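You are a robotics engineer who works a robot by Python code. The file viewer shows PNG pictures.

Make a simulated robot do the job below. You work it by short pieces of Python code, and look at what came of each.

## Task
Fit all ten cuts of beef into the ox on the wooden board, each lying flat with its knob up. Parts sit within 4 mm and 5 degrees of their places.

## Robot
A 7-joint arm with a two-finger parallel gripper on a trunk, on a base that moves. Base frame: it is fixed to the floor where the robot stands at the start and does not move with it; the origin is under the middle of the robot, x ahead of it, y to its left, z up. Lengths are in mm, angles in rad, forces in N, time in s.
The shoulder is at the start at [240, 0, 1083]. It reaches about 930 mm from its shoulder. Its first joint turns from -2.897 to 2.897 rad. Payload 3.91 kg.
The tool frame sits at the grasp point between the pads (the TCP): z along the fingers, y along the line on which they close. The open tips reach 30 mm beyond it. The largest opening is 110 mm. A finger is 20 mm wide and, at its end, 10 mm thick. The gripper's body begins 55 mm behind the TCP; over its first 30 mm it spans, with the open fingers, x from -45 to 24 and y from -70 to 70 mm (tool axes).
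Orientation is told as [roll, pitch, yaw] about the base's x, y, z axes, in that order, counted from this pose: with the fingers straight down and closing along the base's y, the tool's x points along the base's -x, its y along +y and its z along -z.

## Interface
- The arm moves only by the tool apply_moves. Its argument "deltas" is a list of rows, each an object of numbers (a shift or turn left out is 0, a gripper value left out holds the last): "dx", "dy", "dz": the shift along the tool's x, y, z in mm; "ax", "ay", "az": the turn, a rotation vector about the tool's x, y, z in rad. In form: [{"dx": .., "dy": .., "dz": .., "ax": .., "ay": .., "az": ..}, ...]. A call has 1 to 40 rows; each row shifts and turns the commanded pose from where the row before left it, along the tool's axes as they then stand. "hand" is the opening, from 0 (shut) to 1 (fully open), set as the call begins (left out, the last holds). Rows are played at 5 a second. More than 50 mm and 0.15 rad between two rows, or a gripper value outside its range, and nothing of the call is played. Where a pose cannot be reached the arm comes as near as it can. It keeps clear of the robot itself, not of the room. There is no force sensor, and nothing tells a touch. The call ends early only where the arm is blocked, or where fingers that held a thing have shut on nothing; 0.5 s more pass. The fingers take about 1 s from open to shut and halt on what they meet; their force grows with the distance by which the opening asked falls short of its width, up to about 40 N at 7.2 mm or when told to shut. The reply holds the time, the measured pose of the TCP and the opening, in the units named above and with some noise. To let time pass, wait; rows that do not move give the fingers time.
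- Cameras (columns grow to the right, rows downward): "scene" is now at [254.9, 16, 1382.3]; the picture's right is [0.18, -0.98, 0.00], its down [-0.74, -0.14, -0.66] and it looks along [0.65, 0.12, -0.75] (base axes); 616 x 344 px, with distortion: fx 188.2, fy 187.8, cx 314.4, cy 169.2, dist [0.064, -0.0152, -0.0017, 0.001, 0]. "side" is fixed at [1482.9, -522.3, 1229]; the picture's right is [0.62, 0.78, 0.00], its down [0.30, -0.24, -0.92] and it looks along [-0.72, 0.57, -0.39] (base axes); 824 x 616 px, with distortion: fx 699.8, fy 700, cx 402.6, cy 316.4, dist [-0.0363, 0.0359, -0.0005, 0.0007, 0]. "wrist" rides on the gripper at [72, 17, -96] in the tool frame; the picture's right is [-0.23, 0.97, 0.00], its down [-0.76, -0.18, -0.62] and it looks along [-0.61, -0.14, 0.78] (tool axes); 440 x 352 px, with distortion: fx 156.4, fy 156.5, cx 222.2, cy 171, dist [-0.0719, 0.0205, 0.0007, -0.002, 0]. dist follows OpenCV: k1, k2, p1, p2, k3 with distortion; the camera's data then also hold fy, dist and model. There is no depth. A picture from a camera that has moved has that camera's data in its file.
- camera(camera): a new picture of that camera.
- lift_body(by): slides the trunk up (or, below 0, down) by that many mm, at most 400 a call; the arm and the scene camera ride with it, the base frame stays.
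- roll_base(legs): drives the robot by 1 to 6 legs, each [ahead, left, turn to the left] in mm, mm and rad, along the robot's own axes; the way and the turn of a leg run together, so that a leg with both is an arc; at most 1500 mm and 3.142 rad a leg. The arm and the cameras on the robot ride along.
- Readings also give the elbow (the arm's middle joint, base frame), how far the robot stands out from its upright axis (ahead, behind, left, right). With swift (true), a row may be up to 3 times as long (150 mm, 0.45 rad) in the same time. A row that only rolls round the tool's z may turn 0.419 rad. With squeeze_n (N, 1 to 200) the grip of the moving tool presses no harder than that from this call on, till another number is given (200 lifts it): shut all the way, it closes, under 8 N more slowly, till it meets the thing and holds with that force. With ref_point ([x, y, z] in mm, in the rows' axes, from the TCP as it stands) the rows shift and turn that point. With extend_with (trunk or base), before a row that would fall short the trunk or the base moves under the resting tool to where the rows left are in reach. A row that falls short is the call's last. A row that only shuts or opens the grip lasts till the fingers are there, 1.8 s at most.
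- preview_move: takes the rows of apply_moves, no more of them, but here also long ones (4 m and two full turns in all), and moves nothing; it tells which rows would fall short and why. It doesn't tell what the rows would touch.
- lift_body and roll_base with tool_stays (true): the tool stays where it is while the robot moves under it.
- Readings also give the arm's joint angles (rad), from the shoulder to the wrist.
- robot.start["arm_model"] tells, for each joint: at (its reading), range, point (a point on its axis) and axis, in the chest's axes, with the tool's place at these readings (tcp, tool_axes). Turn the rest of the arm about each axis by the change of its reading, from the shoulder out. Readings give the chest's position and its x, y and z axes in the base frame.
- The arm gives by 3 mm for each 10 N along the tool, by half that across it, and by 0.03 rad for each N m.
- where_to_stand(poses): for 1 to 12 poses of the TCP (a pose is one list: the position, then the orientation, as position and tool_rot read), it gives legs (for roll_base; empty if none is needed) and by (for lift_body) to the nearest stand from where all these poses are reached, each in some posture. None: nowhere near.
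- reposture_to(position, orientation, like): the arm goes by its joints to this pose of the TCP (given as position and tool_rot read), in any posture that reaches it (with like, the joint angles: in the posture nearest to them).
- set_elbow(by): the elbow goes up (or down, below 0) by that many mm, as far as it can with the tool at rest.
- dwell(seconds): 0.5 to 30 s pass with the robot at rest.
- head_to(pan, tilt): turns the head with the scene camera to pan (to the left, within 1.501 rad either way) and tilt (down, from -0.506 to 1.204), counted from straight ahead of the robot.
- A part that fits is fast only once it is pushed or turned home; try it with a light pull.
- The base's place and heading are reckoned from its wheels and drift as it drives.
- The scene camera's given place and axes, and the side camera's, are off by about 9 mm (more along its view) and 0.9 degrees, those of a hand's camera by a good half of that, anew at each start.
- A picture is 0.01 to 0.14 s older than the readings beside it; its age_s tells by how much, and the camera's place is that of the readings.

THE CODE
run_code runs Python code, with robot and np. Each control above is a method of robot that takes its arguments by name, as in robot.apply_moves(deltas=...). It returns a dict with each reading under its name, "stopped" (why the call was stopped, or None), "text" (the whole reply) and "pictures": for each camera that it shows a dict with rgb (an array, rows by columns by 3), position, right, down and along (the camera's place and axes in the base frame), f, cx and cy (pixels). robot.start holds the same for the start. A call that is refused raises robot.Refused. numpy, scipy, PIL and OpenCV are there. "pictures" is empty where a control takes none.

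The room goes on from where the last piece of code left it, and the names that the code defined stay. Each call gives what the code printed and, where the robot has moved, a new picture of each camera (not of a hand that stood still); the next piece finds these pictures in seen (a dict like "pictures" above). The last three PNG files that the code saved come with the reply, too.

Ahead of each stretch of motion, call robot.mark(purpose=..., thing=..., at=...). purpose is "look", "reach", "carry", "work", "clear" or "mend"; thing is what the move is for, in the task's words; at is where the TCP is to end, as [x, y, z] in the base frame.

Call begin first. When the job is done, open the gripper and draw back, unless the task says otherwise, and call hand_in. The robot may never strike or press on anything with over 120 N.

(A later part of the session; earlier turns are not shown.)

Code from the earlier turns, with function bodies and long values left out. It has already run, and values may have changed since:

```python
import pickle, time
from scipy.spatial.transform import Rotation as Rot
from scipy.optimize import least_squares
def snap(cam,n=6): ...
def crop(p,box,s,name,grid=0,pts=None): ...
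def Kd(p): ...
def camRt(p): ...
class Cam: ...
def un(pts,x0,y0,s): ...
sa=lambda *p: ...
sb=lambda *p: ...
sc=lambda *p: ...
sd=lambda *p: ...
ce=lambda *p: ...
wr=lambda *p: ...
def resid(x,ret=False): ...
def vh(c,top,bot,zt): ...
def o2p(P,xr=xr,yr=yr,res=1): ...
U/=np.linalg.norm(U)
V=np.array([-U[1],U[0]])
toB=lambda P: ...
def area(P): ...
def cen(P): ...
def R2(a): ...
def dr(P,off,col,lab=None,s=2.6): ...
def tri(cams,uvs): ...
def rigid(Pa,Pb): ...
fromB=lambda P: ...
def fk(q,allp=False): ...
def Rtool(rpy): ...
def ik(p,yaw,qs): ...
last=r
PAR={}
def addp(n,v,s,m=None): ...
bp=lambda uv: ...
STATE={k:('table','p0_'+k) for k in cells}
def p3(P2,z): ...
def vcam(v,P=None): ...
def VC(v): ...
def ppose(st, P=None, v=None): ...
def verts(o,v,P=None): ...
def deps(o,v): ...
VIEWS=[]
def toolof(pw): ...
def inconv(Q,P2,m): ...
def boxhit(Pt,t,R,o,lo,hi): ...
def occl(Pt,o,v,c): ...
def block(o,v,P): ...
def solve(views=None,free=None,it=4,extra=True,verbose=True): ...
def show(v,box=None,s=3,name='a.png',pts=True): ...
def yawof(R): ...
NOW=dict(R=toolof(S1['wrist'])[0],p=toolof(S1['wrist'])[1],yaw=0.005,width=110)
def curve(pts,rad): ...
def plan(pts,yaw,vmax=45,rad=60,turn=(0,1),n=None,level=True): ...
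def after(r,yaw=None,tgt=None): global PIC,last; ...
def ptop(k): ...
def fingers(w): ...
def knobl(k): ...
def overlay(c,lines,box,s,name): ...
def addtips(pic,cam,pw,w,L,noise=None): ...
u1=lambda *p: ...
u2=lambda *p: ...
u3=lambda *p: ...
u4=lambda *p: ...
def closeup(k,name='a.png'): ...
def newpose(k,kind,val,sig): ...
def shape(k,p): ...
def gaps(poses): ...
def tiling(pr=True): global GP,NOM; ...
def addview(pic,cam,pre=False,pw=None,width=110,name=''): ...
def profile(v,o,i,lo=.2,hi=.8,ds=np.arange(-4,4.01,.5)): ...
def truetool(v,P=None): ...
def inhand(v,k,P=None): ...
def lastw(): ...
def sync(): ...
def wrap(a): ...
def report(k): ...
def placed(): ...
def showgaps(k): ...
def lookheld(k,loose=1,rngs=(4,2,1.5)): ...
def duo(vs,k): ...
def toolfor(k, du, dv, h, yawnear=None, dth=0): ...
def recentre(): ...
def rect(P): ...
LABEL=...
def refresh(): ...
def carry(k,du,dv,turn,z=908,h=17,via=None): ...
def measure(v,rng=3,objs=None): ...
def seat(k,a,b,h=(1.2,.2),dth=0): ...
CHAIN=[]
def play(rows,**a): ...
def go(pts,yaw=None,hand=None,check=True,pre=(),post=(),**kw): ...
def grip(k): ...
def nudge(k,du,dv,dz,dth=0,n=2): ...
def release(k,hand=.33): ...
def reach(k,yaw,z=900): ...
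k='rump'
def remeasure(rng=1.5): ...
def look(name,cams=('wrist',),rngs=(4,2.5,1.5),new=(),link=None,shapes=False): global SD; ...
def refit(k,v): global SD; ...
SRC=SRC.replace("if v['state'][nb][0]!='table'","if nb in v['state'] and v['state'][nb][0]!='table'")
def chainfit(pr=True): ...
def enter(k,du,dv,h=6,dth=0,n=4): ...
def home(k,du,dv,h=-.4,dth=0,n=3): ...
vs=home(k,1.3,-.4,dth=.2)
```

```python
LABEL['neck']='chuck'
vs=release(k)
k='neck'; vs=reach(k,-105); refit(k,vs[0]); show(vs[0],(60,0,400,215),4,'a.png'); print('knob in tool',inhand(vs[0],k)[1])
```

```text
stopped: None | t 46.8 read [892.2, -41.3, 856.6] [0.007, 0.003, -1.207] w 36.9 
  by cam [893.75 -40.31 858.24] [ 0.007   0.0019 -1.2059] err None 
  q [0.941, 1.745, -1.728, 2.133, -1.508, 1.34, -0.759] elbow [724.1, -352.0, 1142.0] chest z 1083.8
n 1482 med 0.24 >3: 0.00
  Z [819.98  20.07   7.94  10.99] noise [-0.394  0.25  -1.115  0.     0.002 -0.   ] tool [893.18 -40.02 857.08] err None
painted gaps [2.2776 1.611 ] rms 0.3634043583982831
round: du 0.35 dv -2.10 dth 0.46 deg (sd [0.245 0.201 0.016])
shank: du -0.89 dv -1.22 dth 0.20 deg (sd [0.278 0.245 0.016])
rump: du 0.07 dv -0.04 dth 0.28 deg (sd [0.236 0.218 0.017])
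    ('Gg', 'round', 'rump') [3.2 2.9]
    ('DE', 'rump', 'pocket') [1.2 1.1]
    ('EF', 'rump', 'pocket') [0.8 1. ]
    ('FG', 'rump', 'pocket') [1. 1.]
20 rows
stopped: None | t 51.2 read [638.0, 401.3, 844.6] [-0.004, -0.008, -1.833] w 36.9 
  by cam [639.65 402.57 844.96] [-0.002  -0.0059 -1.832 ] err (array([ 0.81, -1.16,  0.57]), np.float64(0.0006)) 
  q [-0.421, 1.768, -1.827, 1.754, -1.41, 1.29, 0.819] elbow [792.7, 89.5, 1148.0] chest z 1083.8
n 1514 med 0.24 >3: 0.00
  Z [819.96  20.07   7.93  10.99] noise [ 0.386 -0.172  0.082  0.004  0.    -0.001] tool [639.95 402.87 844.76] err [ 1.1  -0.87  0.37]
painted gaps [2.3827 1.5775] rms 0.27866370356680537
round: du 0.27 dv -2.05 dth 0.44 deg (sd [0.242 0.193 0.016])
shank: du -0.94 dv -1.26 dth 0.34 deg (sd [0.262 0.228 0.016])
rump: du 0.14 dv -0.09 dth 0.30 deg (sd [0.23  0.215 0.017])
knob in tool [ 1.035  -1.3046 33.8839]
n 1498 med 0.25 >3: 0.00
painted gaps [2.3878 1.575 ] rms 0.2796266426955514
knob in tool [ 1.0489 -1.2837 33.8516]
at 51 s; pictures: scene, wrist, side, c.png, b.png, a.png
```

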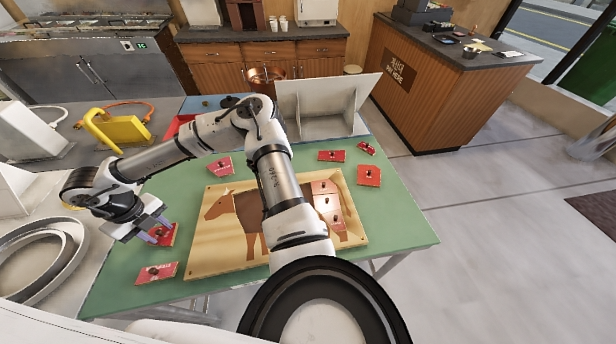

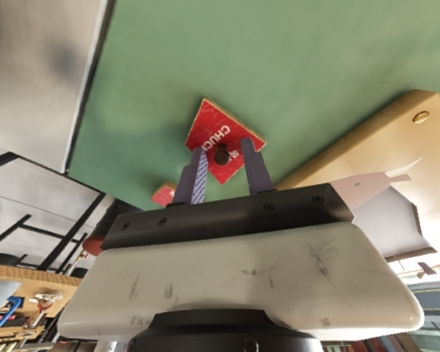

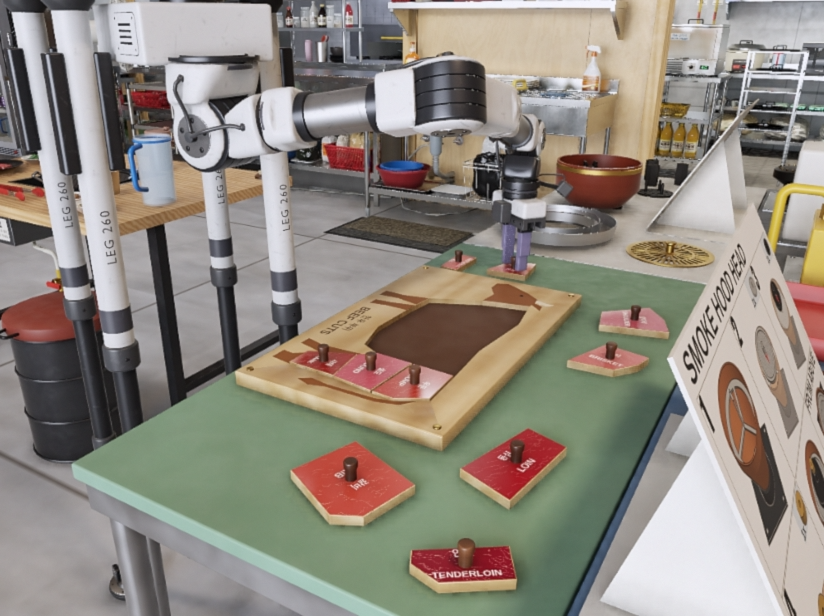

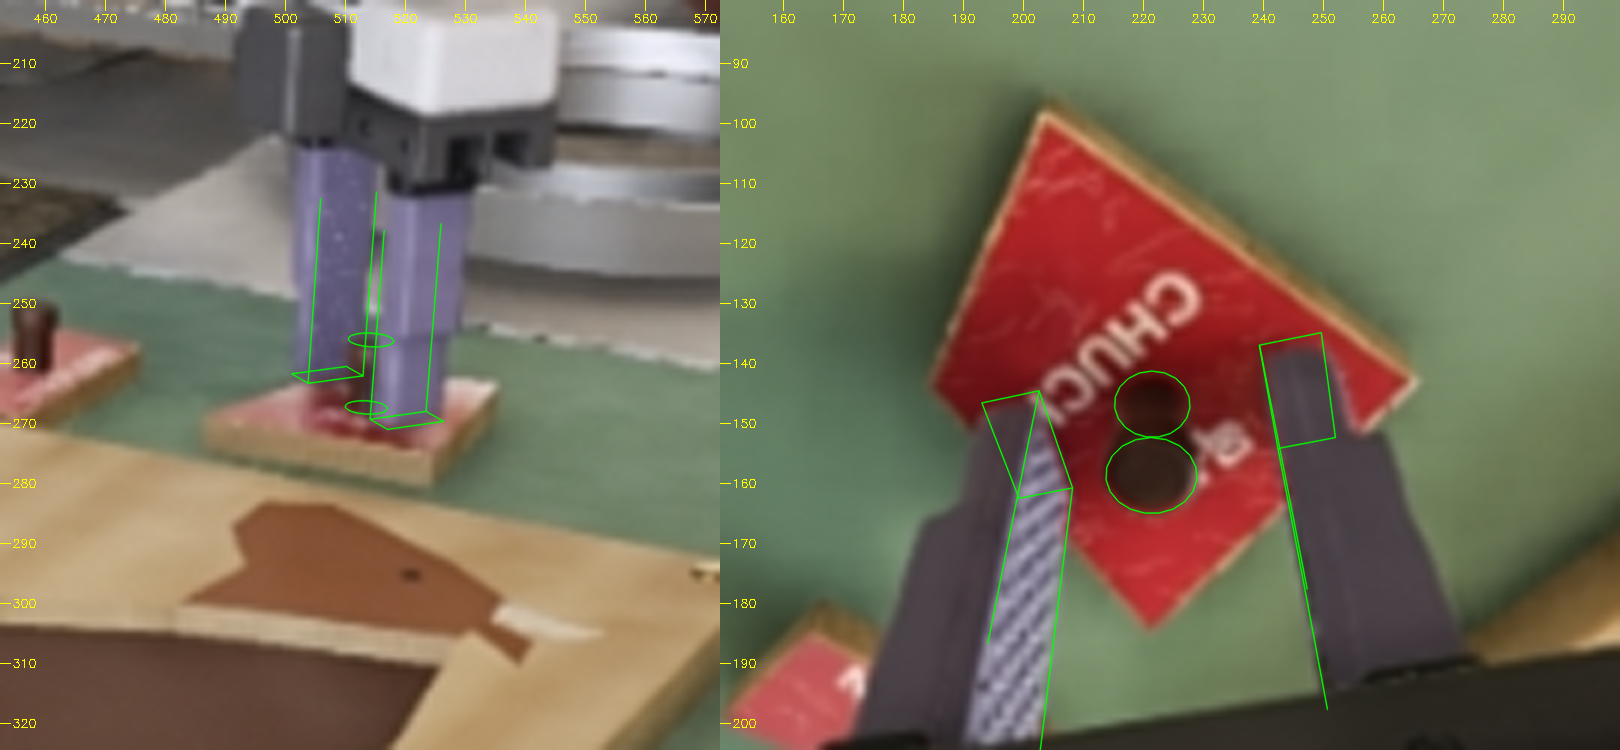

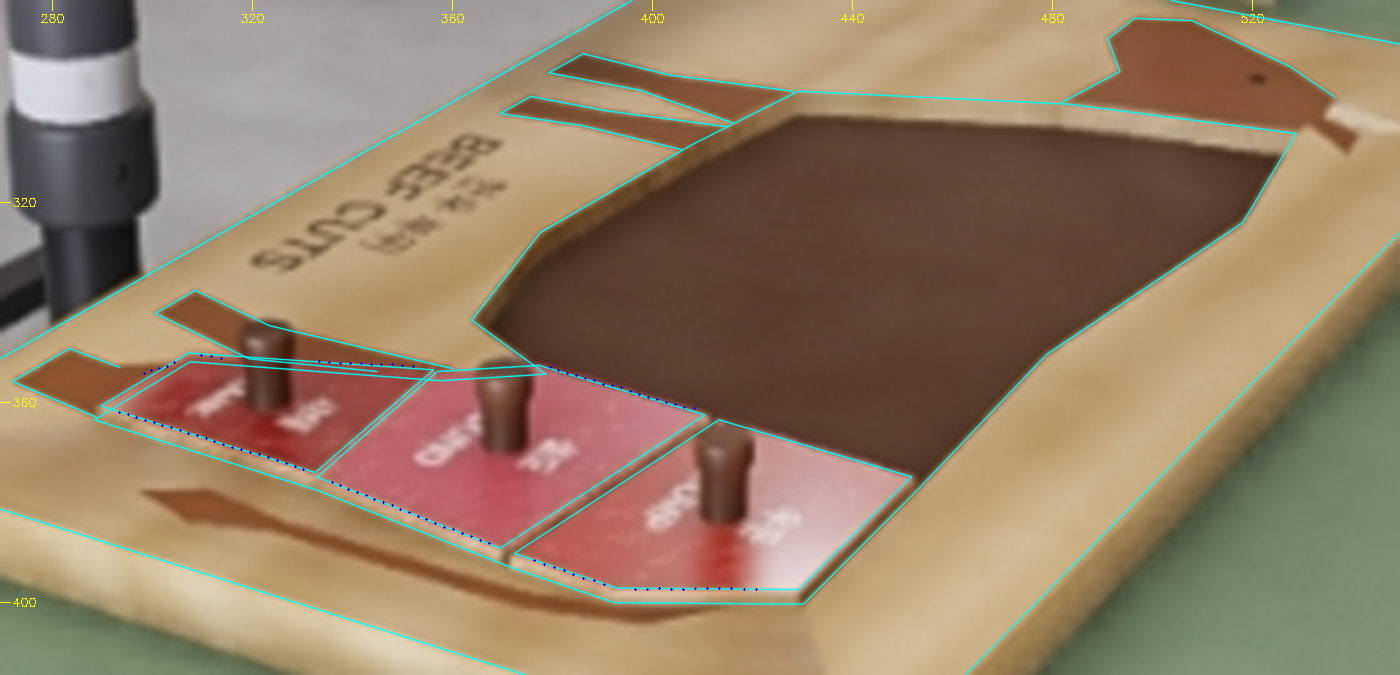

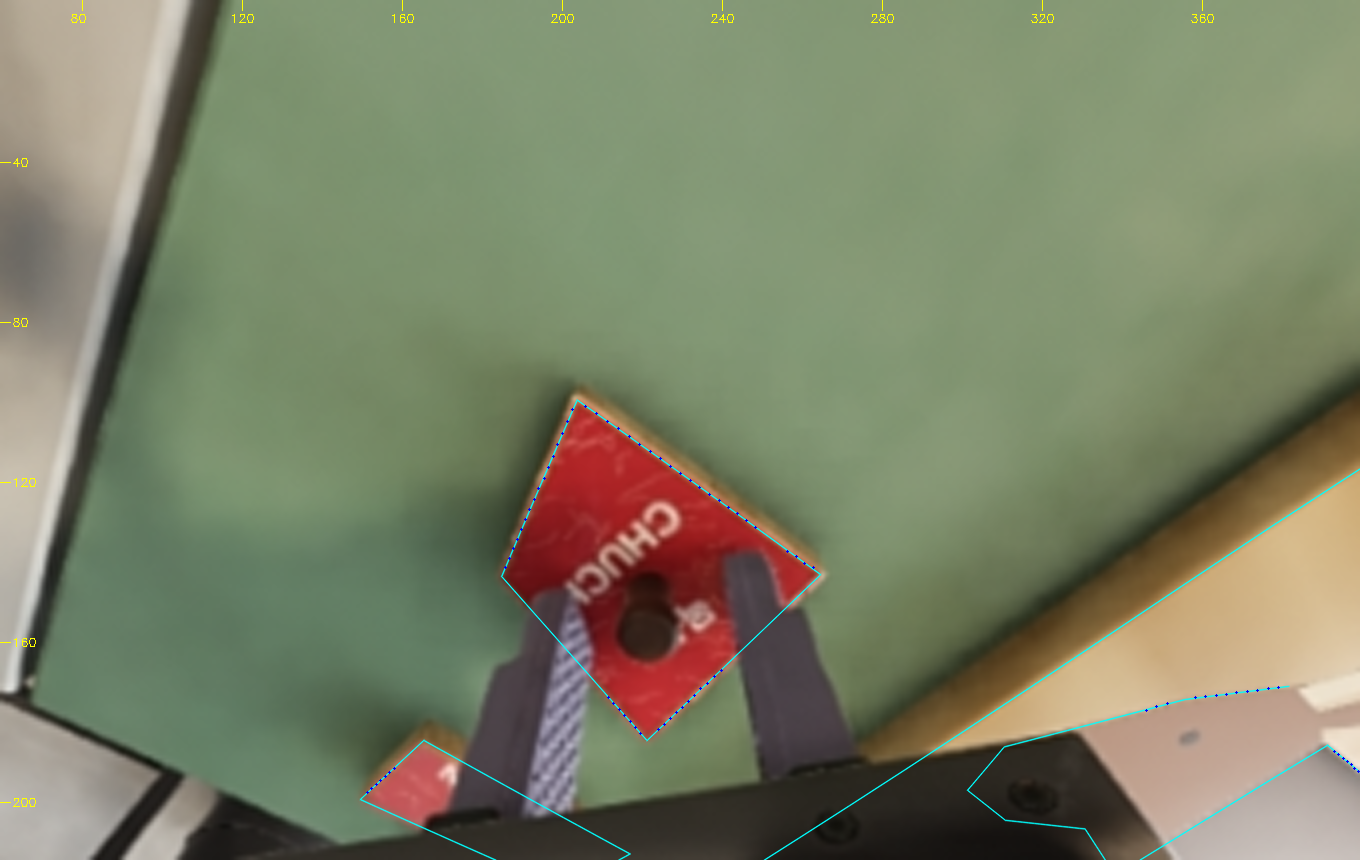

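```python
def grip(k):
    e=inhand(lastw(),k)[1]-[0,0,33.0]
    rows=[{}] if np.abs(e).max()<1.0 else [dict(dx=float(e[0])*.7,dy=float(e[1])*.7,dz=float(e[2])),{},{}]
    r=play(rows,hand=0); after(r)
    n=newpose(k,'table',PAR[STATE[k][1]],[3,3,.05])
    vs=look('grip '+k,('wrist','side'),(3,1.5),[n]); print('knob in tool',inhand(vs[0],k)[1]); recentre(); tiling(False)
    assert 11<NOW['width']<14.5
    return vs
vs=grip(k)
vs=carry(k,10,-9,96,z=892,h=5); chainfit(False)
```

```text
stopped: None | t 52.0 read [638.4, 403.0, 842.9] [-0.004, -0.008, -1.833] w 13.2 
  by cam [638.13 404.61 841.82] [-0.0019 -0.0067 -1.8324] err None 
  q [-0.424, 1.766, -1.831, 1.751, -1.412, 1.288, 0.819] elbow [793.7, 90.1, 1145.0] chest z 1083.8
n 1526 med 0.25 >3: 0.00
  Z [819.96  20.06   7.92  10.98] noise [ 0.787 -0.911  0.317  0.003 -0.001  0.001] tool [639.1  404.   841.87] err None
knob in tool [ 0.3962 -0.1336 30.9836]
painted gaps [2.4188 1.579 ] rms 0.2771606479901016
[787.5063 207.1238 859.0051] -9.062929808146325
18 rows
stopped: None | t 56.1 read [785.3, 206.1, 860.4] [0.001, -0.004, -0.158] w 13.1 
  by cam [785.24 205.2  860.3 ] [ 0.004  -0.0023 -0.1593] err (array([-2.26, -1.92,  1.29]), np.float64(-0.0012)) 
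  q [0.265, 1.738, -1.717, 2.101, -1.503, 1.36, -1.161] elbow [839.6, -146.4, 1136.4] chest z 1083.8
n 1590 med 0.26 >3: 0.00
  Z [819.91  20.13   8.01  11.07] noise [-0.181  1.953  0.064 -0.002 -0.001  0.001] tool [785.24 206.99 860.53] err [-2.27 -0.13  1.52]
painted gaps [2.5827 1.5757] rms 0.2642237476479553
neck: du 9.52 dv -10.38 dth -0.24 deg (sd [0.27  0.267 0.018]) above floor 6.26 tilt deg [ 0.7 -0.3] (sd [0.3 0.5])
    ('AQ', 'neck', 'pocket') [8.1 8.4]
    ('AB', 'neck', 'pocket') [12.4 12.6]
  in hand [ 0.06  0.19 31.31] before [ 0.19 -0.04 31.3 ]
at 56 s; pictures: scene, wrist, side, a.png, b.png
```

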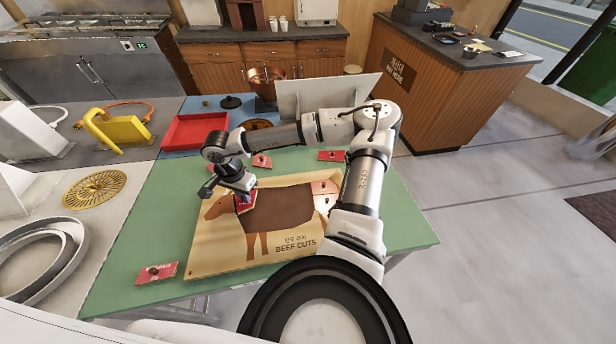

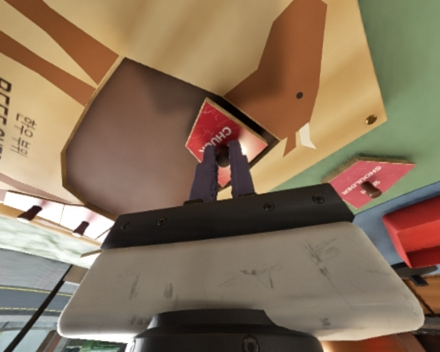

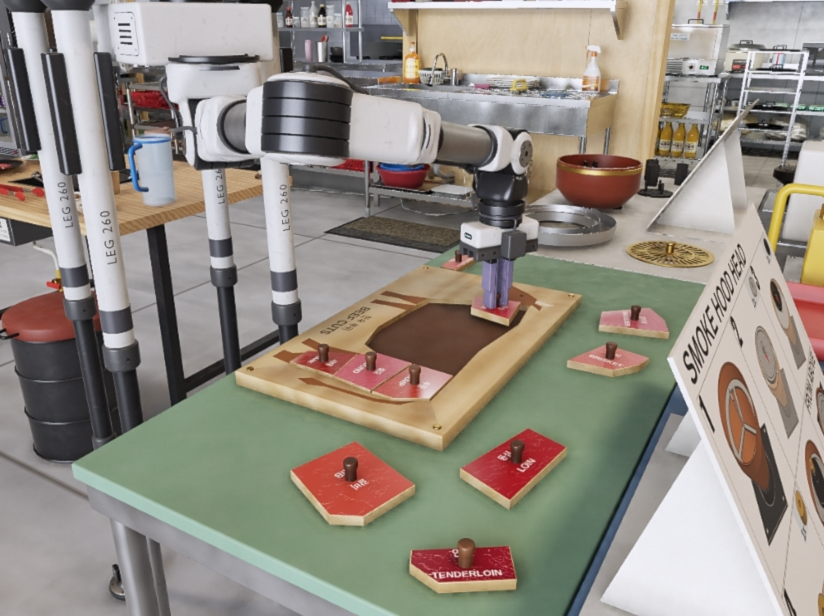

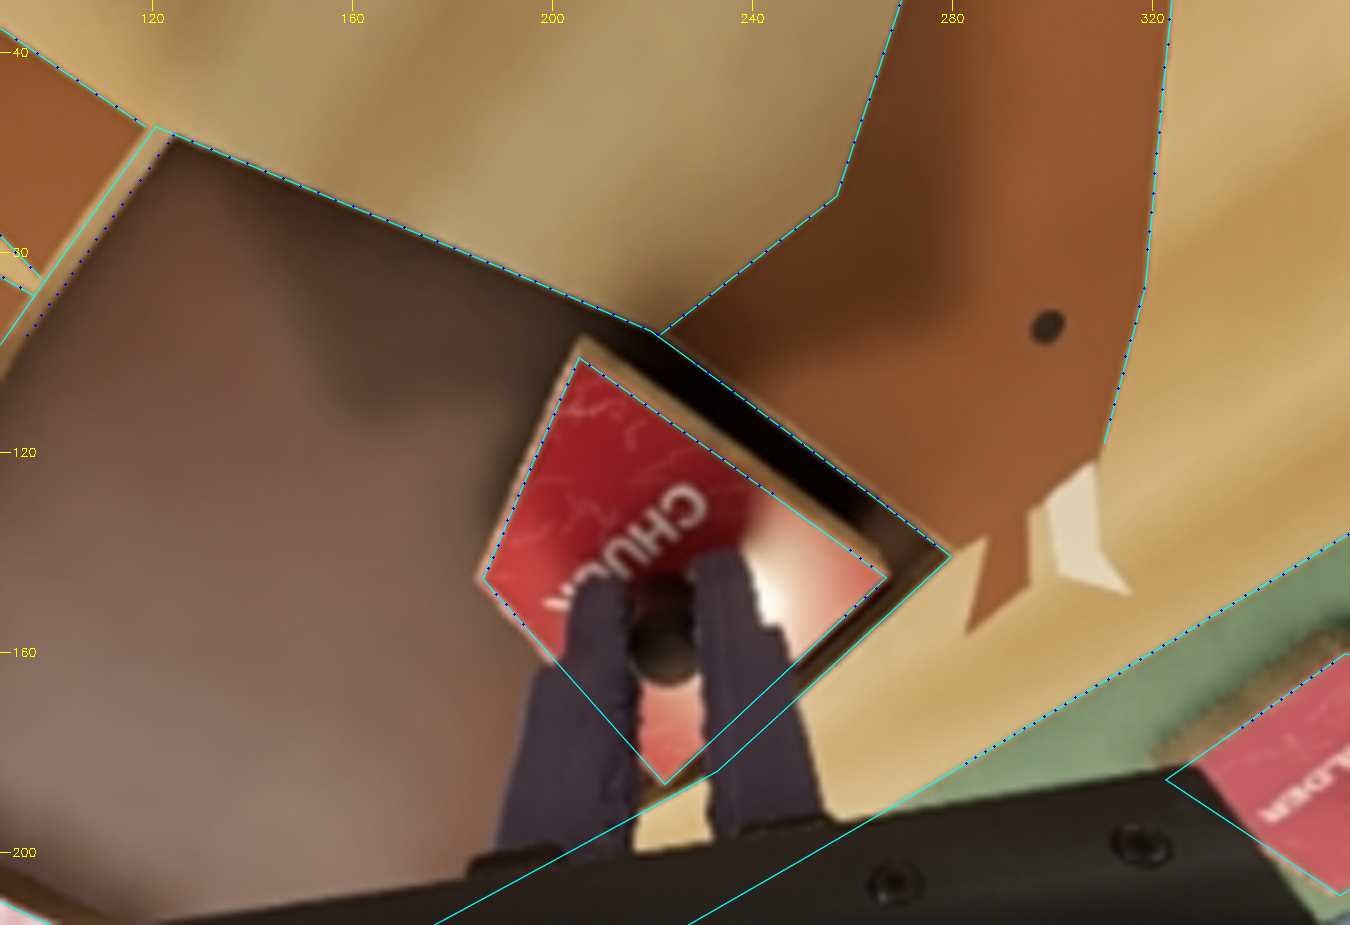

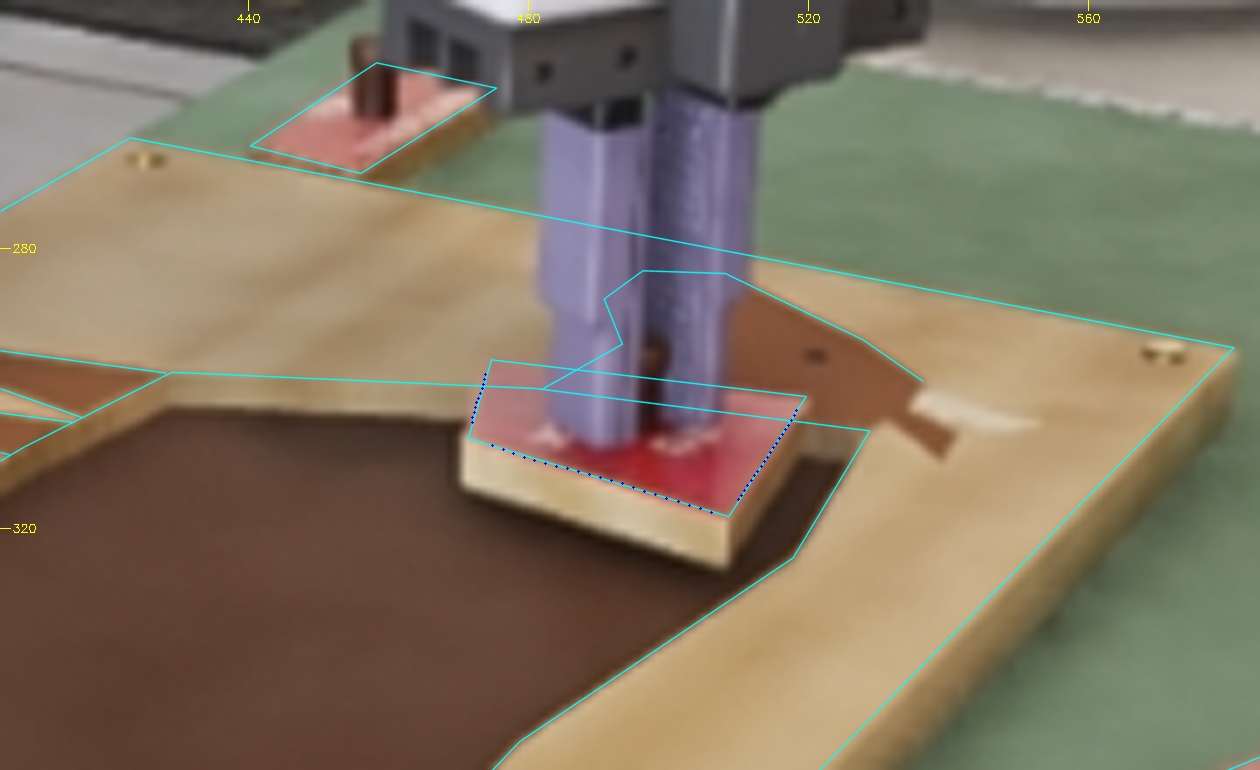

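```python
e=chainfit()
def home(k,du,dv,h=-.2,dth=0,n=3,trust=.5):
    p=PAR[STATE[k][1]]; Z=PAR['Z']; d=np.r_[NOM[k][:2]+du*U+dv*V-p[:2],Z[0]-Z[2]+Z[3]+h-p[3]]+trust*chainfit(False)[:3]
    T=NOW['p']+d; robot.mark(purpose='work',thing=LABEL[k]+' cut of beef',at=list(T))
    go([NOW['p']+d*[.3,.3,.85],T],NOW['yaw']+wrap(NOM[k][2]+np.radians(dth)-p[2]),n=n,rad=2.5,level=False); return lookheld(k,2,(2.5,1.5))
vs=home(k,-1.6,1.1,n=5)
```

```text
held round [1.56 0.55 0.58] [ 2.1  0.3 -0.9]
held round [2.61 0.77 1.53] [ 2.5 -1.4 -0.9]
released round [ 0.27  0.16 -0.68] [ 2.1 -0.7 -0.9]
at rump [-1.64 -0.55 -0.81] [-2.8  4.  -2.2]
grip rump [-0.42  0.14  0.16] [-3.7  4.5 -2.5]
held rump [-1.    0.07 -0.6 ] [-0.5 -3.2 -2.4]
held rump [-0.3  -0.67 -0.73] [ 0.1 -2.2 -3.2]
held rump [-0.63  0.46 -0.01] [ 1.7 -1.2 -0.8]
released rump [-0.61  0.24  0.04] [ 1.7 -1.7 -1.1]
at neck [ 0.69 -0.4   0.9 ] [ 0.6  2.8 -1.2]
grip neck [ 0.86 -0.45 -0.83] [-0.6  0.9 -0.1]
held neck [-1.4  -0.32  0.44] [ 0.5 -3.2 -0.1]
5 rows
stopped: None | t 57.3 read [791.7, 219.1, 854.0] [-0.001, -0.004, -0.158] w 13.1 
  by cam [791.55 218.66 854.23] [ 0.0005 -0.0034 -0.1607] err (array([ 0.38, -2.71, -0.05]), np.float64(-0.0062)) 
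  q [0.229, 1.726, -1.731, 2.053, -1.508, 1.358, -1.173] elbow [838.2, -134.3, 1129.2] chest z 1083.9
n 1640 med 0.25 >3: 0.00
  Z [819.88  20.14   8.03  11.09] noise [ 0.175  0.496  0.037 -0.001 -0.001  0.002] tool [791.93 219.15 854.41] err [ 0.76 -2.22  0.12]
painted gaps [2.5815 1.595 ] rms 0.25171114830615793
neck: du 0.66 dv 0.21 dth -0.15 deg (sd [0.269 0.259 0.018]) above floor -0.01 tilt deg [ 0.6 -0.1] (sd [0.4 0.6])
    ('AQ', 'neck', 'pocket') [1.6 1.8]
    ('AB', 'neck', 'pocket') [0.6 0.7]
  in hand [ 0.13  0.21 31.48] before [ 0.02  0.22 31.37]
at 57 s; pictures: scene, wrist, side, a.png, b.png
```

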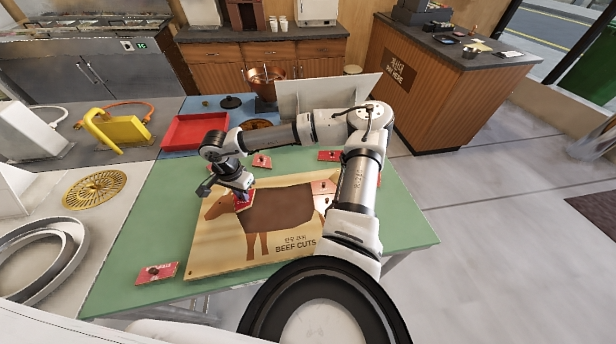

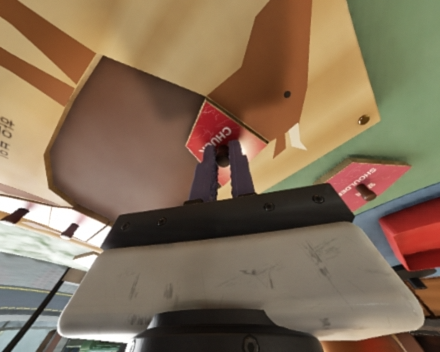

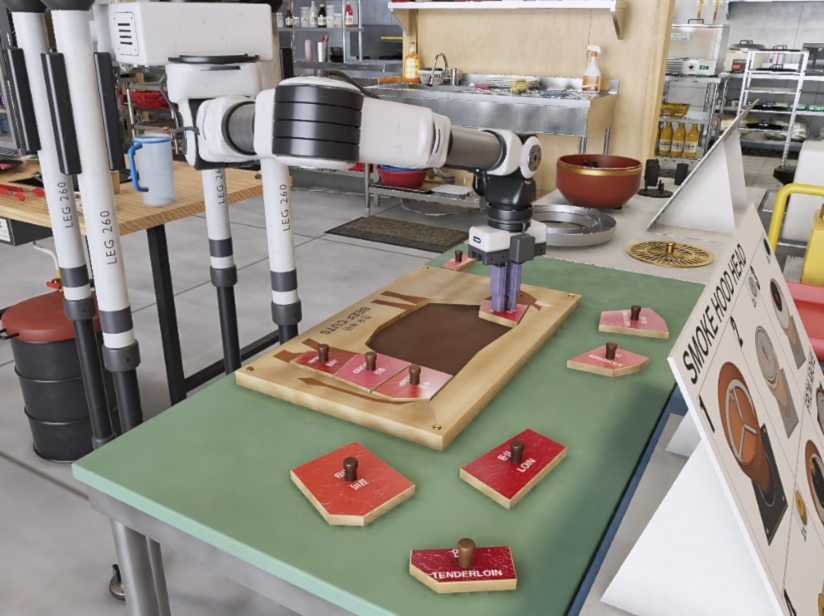

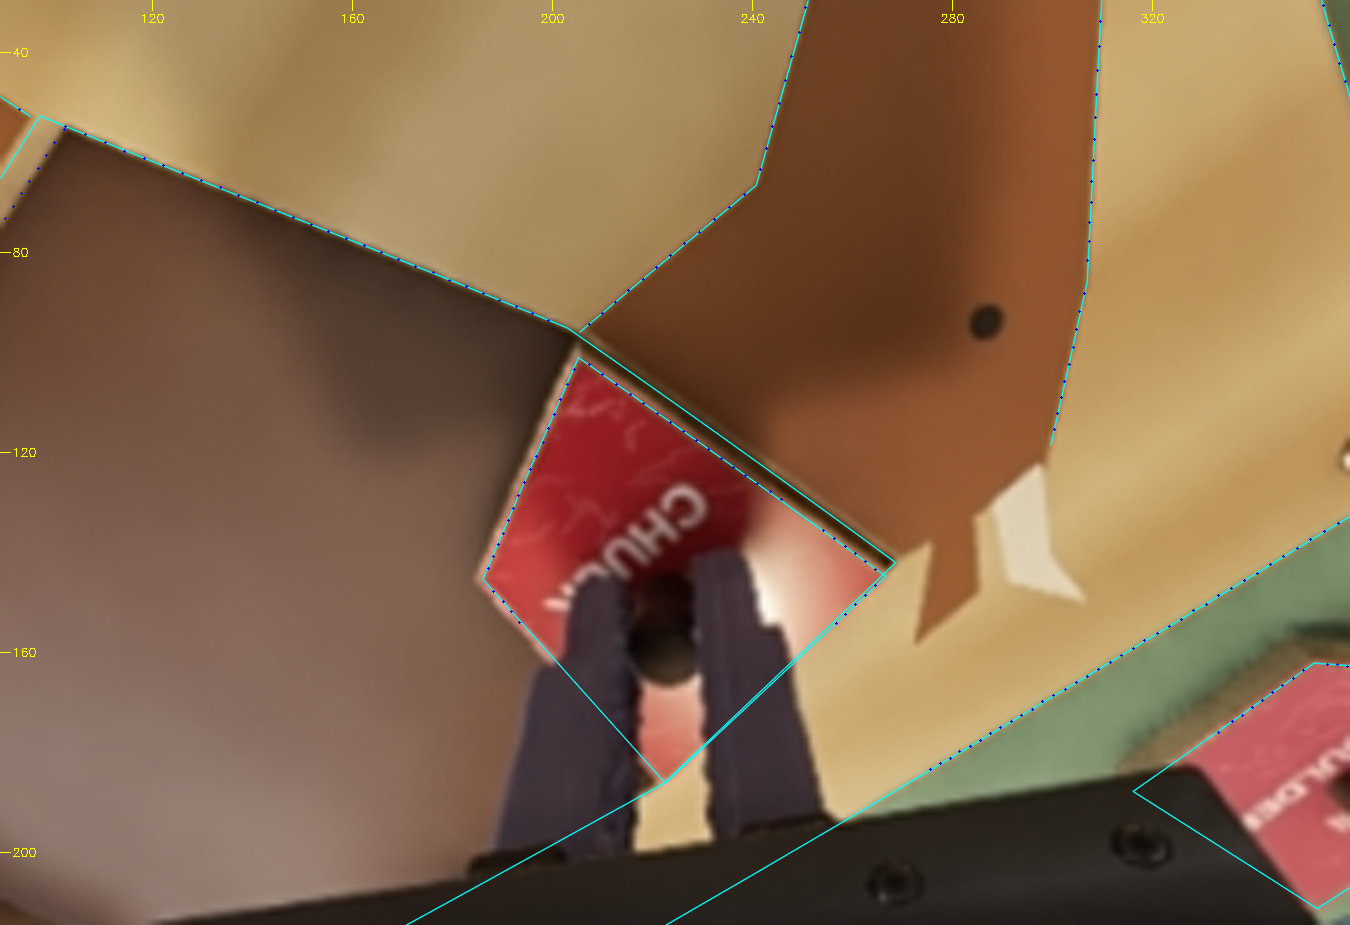

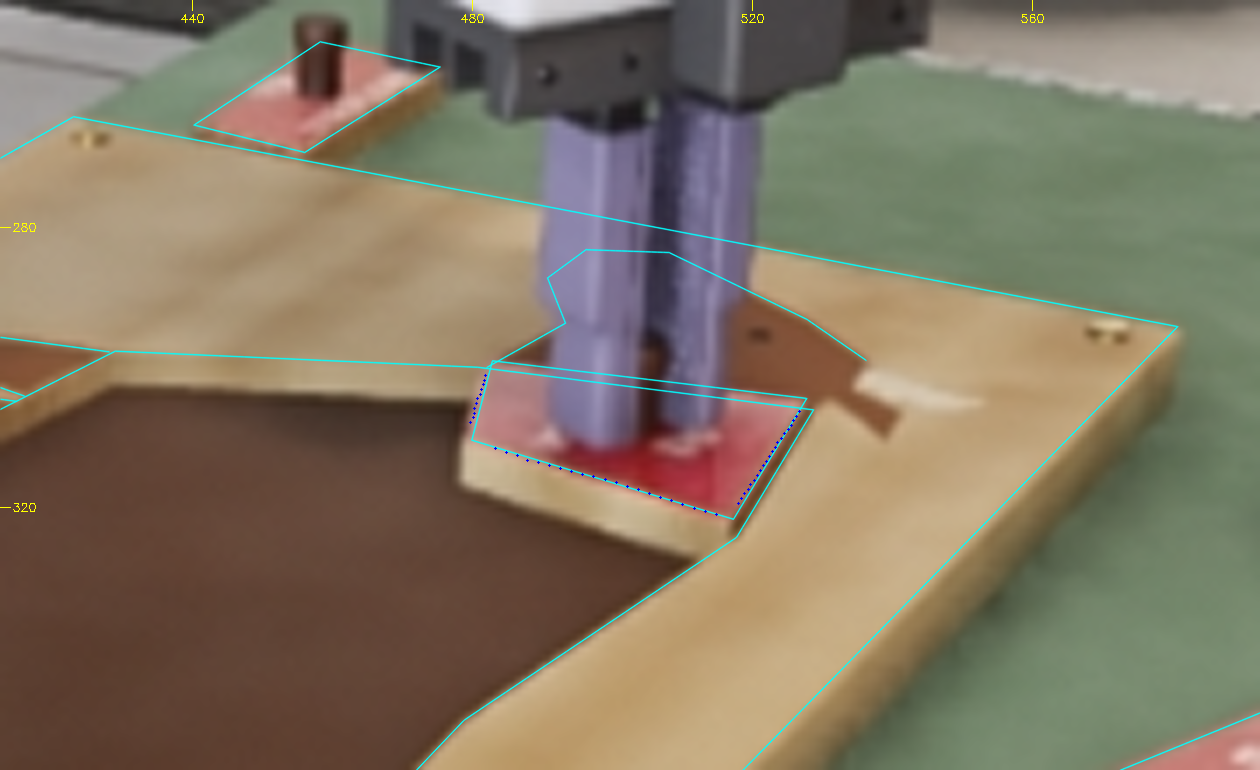

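```python
vs=release(k)
k='shoulder'; vs=reach(k,-5); refit(k,vs[0]); show(vs[0],(60,0,400,215),4,'a.png'); print('knob in tool',inhand(vs[0],k)[1])
```

```text
stopped: None | t 58.3 read [792.1, 219.0, 852.0] [-0.001, -0.004, -0.155] w 35.9 
  by cam [791.2  218.37 853.12] [ 0.0008 -0.0033 -0.1552] err None 
  q [0.229, 1.724, -1.733, 2.054, -1.511, 1.358, -1.175] elbow [838.2, -134.3, 1129.2] chest z 1083.8
n 1702 med 0.25 >3: 0.00
  Z [819.87  20.15   8.04  11.1 ] noise [ 0.5    0.886  0.069 -0.001 -0.001  0.   ] tool [791.86 219.17 853.32] err None
painted gaps [2.5721 1.6016] rms 0.24830692030294238
round: du 0.00 dv -2.13 dth 0.57 deg (sd [0.703 0.313 0.018])
shank: du -0.98 dv -1.52 dth 0.60 deg (sd [0.42  0.317 0.018])
rump: du 0.31 dv -0.23 dth 0.43 deg (sd [0.477 0.411 0.019])
neck: du 0.57 dv 0.41 dth -0.02 deg (sd [0.22  0.222 0.017])
    ('AQ', 'neck', 'pocket') [1.7 1.7]
    ('AB', 'neck', 'pocket') [0.4 0.5]
10 rows
stopped: None | t 60.7 read [921.6, 376.5, 843.1] [-0.003, 0.007, -0.088] w 35.9 
  by cam [922.2  376.48 844.36] [-0.0021  0.0081 -0.0889] err (array([-1.49,  2.93,  0.05]), np.float64(-0.0016)) 
  q [-0.227, 1.62, -1.742, 1.178, -1.454, 1.433, -1.656] elbow [826.8, 29.0, 1093.2] chest z 1083.8
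n 1746 med 0.25 >3: 0.00
  Z [819.87  20.16   8.04  11.1 ] noise [ 0.038  0.162 -0.353  0.    -0.001  0.001] tool [922.38 376.72 844.09] err [-1.31  3.17 -0.23]
painted gaps [2.5249 1.6329] rms 0.2428641053530265
round: du 0.00 dv -2.29 dth 0.63 deg (sd [0.696 0.286 0.017])
shank: du -0.95 dv -1.73 dth 0.65 deg (sd [0.343 0.262 0.017])
rump: du 0.33 dv -0.20 dth 0.44 deg (sd [0.416 0.365 0.019])
neck: du 0.55 dv 0.41 dth 0.01 deg (sd [0.197 0.205 0.017])
knob in tool [-1.9164 -3.0106 33.2673]
n 1716 med 0.26 >3: 0.00
painted gaps [2.5254 1.6315] rms 0.24182403792496213
knob in tool [-1.9113 -3.0078 33.2619]
at 61 s; pictures: scene, wrist, side, c.png, b.png, a.png
```

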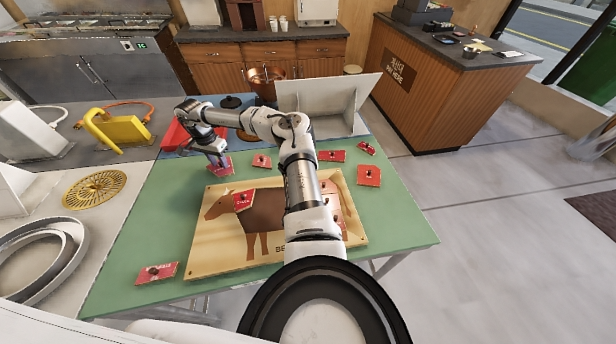

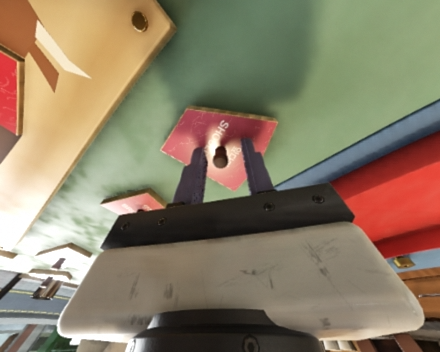

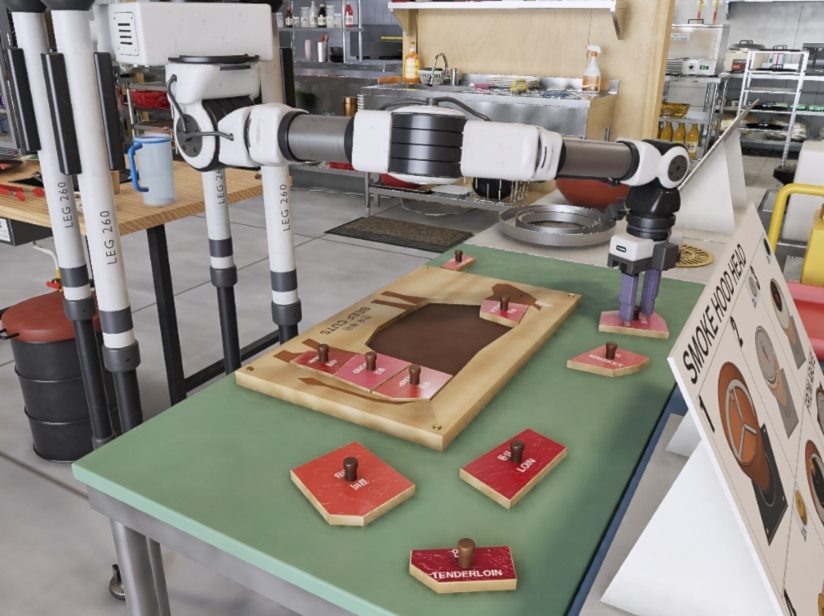

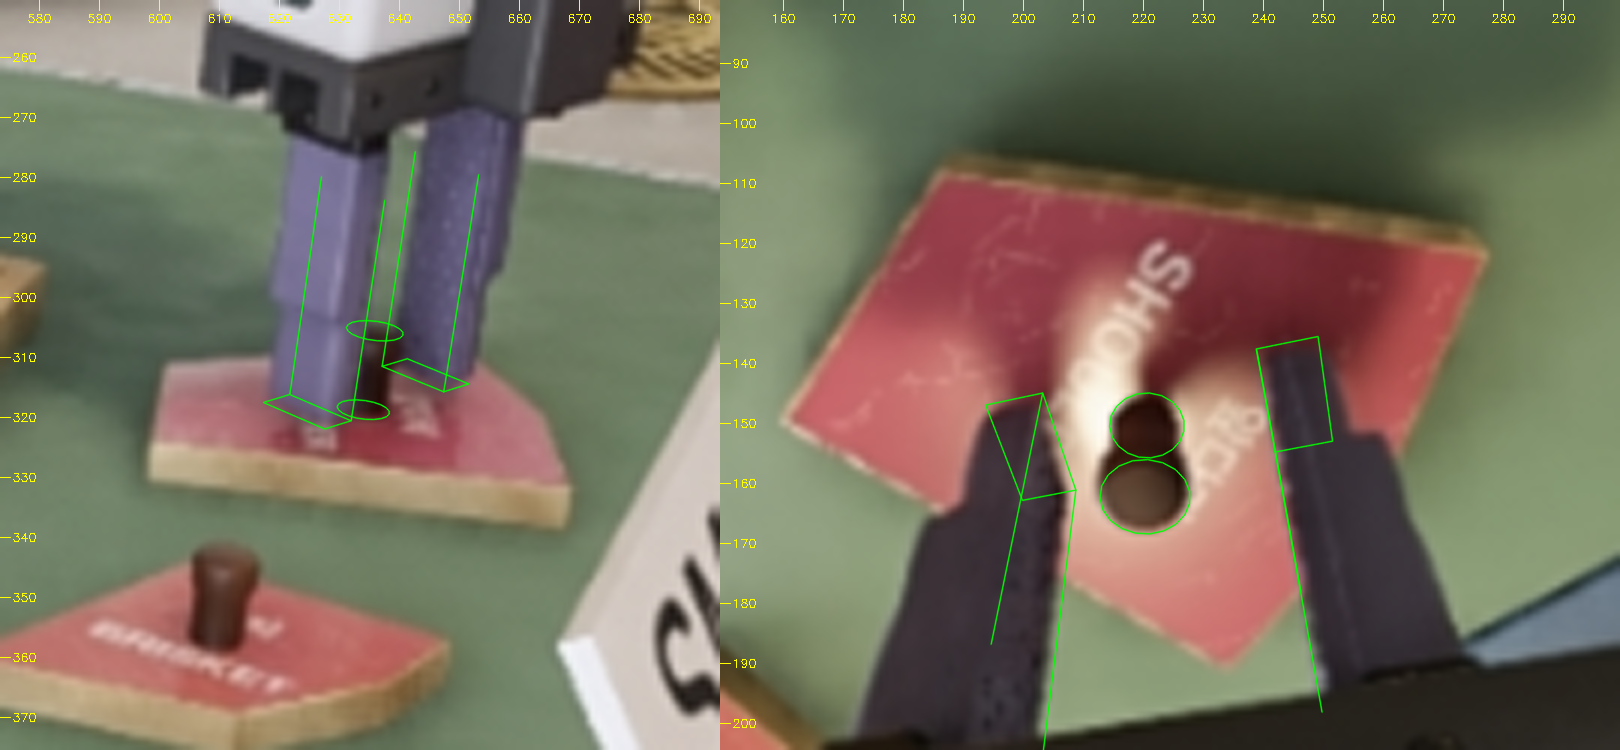

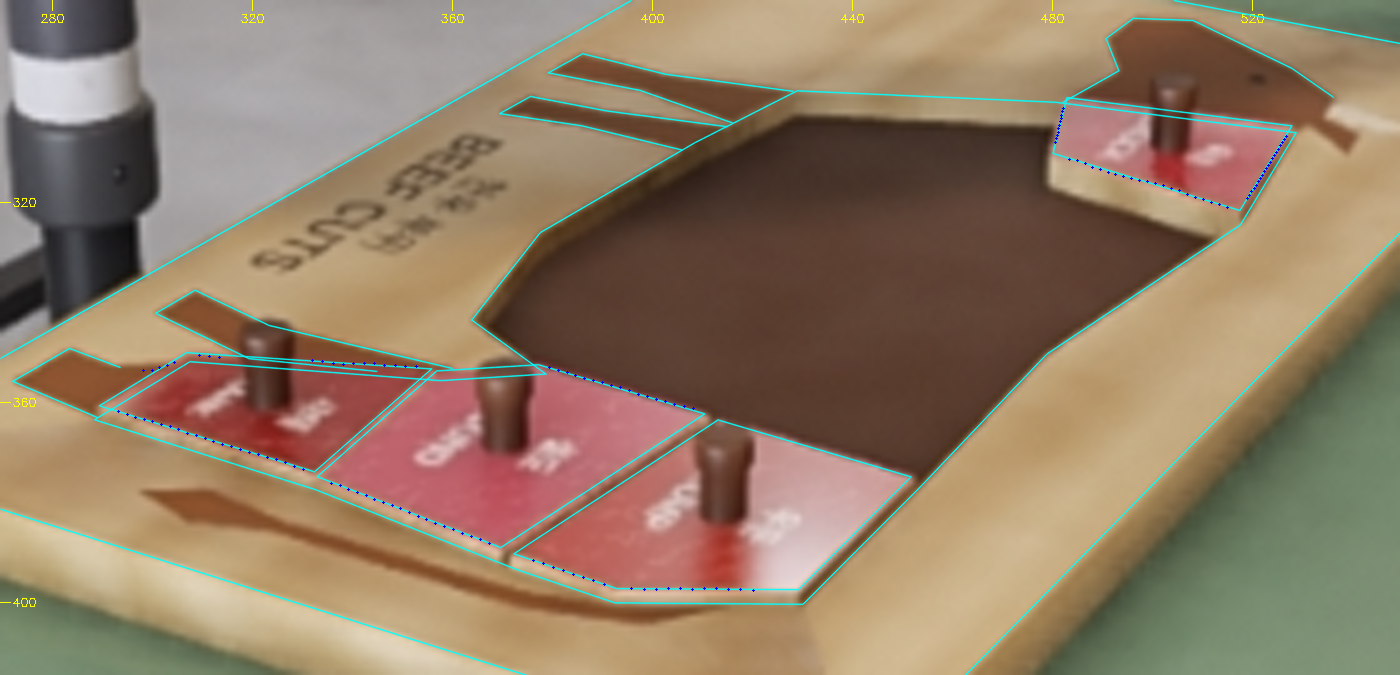

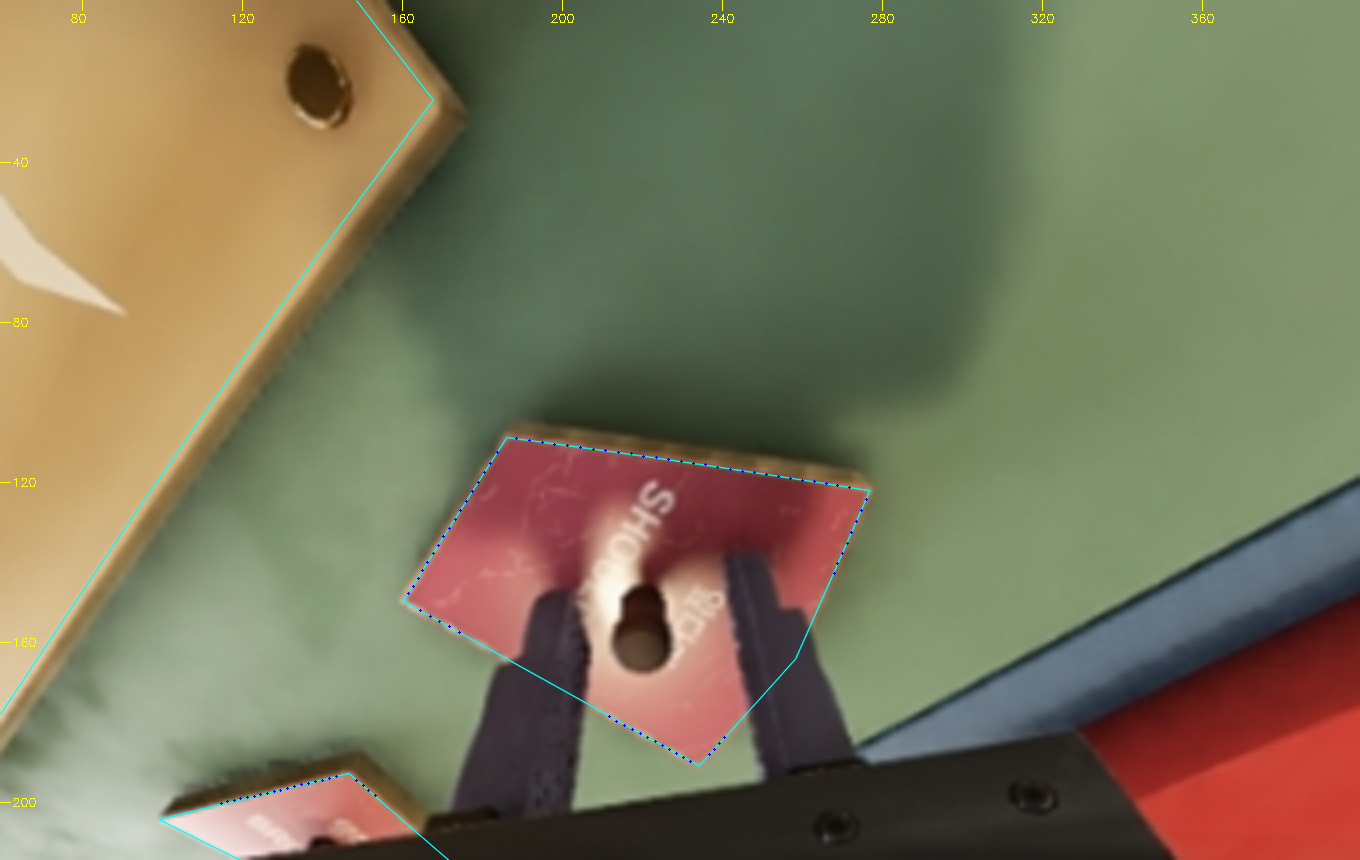

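```python
def usecmd():
    e=chainfit(False); R=Rot.from_rotvec(-e[3:]/250).as_matrix()@NOW['R']; NOW.update(p=NOW['p']-e[:3],R=R,yaw=NOW['yaw']+wrap(yawof(R)-NOW['yaw']))
def carry(k,du,dv,turn,z=908,h=17,via=None):
    T,y=toolfor(k,du,dv,h,NOW['yaw']+np.radians(turn)); print(T,np.degrees(y))
    robot.mark(purpose='carry',thing=LABEL[k]+' cut of beef',at=list(toolfor(k,0,0,0,y)[0])); usecmd()
    go([np.r_[NOW['p'][:2],z]]+(via or [])+[np.r_[T[:2],z],T],y,rad=25,vmax=34,turn=(.12,.85))
    assert NOW['width']>8 and not last['stopped']
    return lookheld(k)
def reach(k,yaw,z=900):
    G=ptop(k)+[0,0,33.3]
    robot.mark(purpose='reach',thing=LABEL[k]+' cut of beef',at=list(G)); usecmd()
    go([np.r_[NOW['p'][:2],z+8],np.r_[G[:2],z],G],np.radians(yaw),rad=25,vmax=45,turn=(.15,.85))
    vs=look('at '+k,('wrist','side'),new=[n for kind,n in STATE.values() if kind=='pocket']); recentre(); refit(k,vs[0])
    for j in placed(): report(j)
    print('knob in tool',inhand(vs[0],k)[1]); show(vs[0],(60,0,400,215),4,'a.png'); show(vs[1],(270,280,550,415),5,'b.png'); return vs
def grip(k):
    e=inhand(lastw(),k)[1]-[0,0,33.0]
    rows=[{}] if np.abs(e).max()<1.6 else [dict(dx=float(e[0])*.7,dy=float(e[1])*.7,dz=float(e[2])*.5),{},{}]
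    r=play(rows,hand=0); after(r)
    n=newpose(k,'table',PAR[STATE[k][1]],[3,3,.05])
    vs=look('grip '+k,('wrist','side'),(3,1.5),[n]); print('knob in tool',inhand(vs[0],k)[1]); recentre(); tiling(False)
    assert 11<NOW['width']<14.5
    return vs
t=time.time()
vs=grip(k)
vs=carry(k,21,2.6,-18,h=6); print(chainfit(False),time.time()-t)
```

```text
stopped: None | t 61.3 read [923.6, 373.1, 844.8] [-0.001, 0.007, -0.088] w 13.2 
  by cam [923.89 372.33 844.44] [-0.0016  0.0069 -0.0901] err None 
  q [-0.22, 1.621, -1.742, 1.178, -1.454, 1.433, -1.662] elbow [828.1, 29.7, 1097.7] chest z 1083.8
n 1746 med 0.26 >3: 0.00
  Z [819.86  20.15   8.04  11.1 ] noise [ 0.774  0.793 -0.028  0.001 -0.002  0.002] tool [924.92 373.44 844.52] err None
knob in tool [ 1.2508  0.1355 33.7144]
painted gaps [2.5214 1.6266] rms 0.24240556266361324
[744.7386 141.7634 862.6419] -23.296592388727486
17 rows
stopped: None | t 65.1 read [744.1, 139.6, 862.1] [0.001, 0.0, -0.408] w 13.2 
  by cam [744.25 139.71 863.17] [ 0.0024  0.0027 -0.4081] err (array([-0.49, -2.06,  0.53]), np.float64(-0.0015)) 
  q [0.44, 1.778, -1.71, 2.344, -1.517, 1.325, -0.846] elbow [818.4, -205.5, 1155.2] chest z 1083.8
n 1820 med 0.27 >3: 0.00
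  Z [819.89  20.04   7.96  11.01] noise [-0.134  0.521 -0.873 -0.001 -0.002 -0.001] tool [744.25 140.13 862.43] err [-0.48 -1.64 -0.21]
painted gaps [2.5432 1.6149] rms 0.24373504113339556
shoulder: du 22.15 dv 1.66 dth -0.13 deg (sd [0.211 0.195 0.016]) above floor 6.01 tilt deg [ 0.  -0.6] (sd [0.2 0.2])
    ('PQ', 'shoulder', 'pocket') [21.8 21.8]
    ('Qa', 'shoulder', 'neck') [6.8 6.8]
    ('OP', 'shoulder', 'pocket') [4.7 4.7]
  in hand [ 1.26  0.32 33.49] before [ 1.3   0.2  33.57]
[-0.4541 -1.5148 -0.2203  0.6437 -0.0274 -0.5356] 25.54926872253418
at 65 s; pictures: scene, wrist, side, a.png, b.png
```

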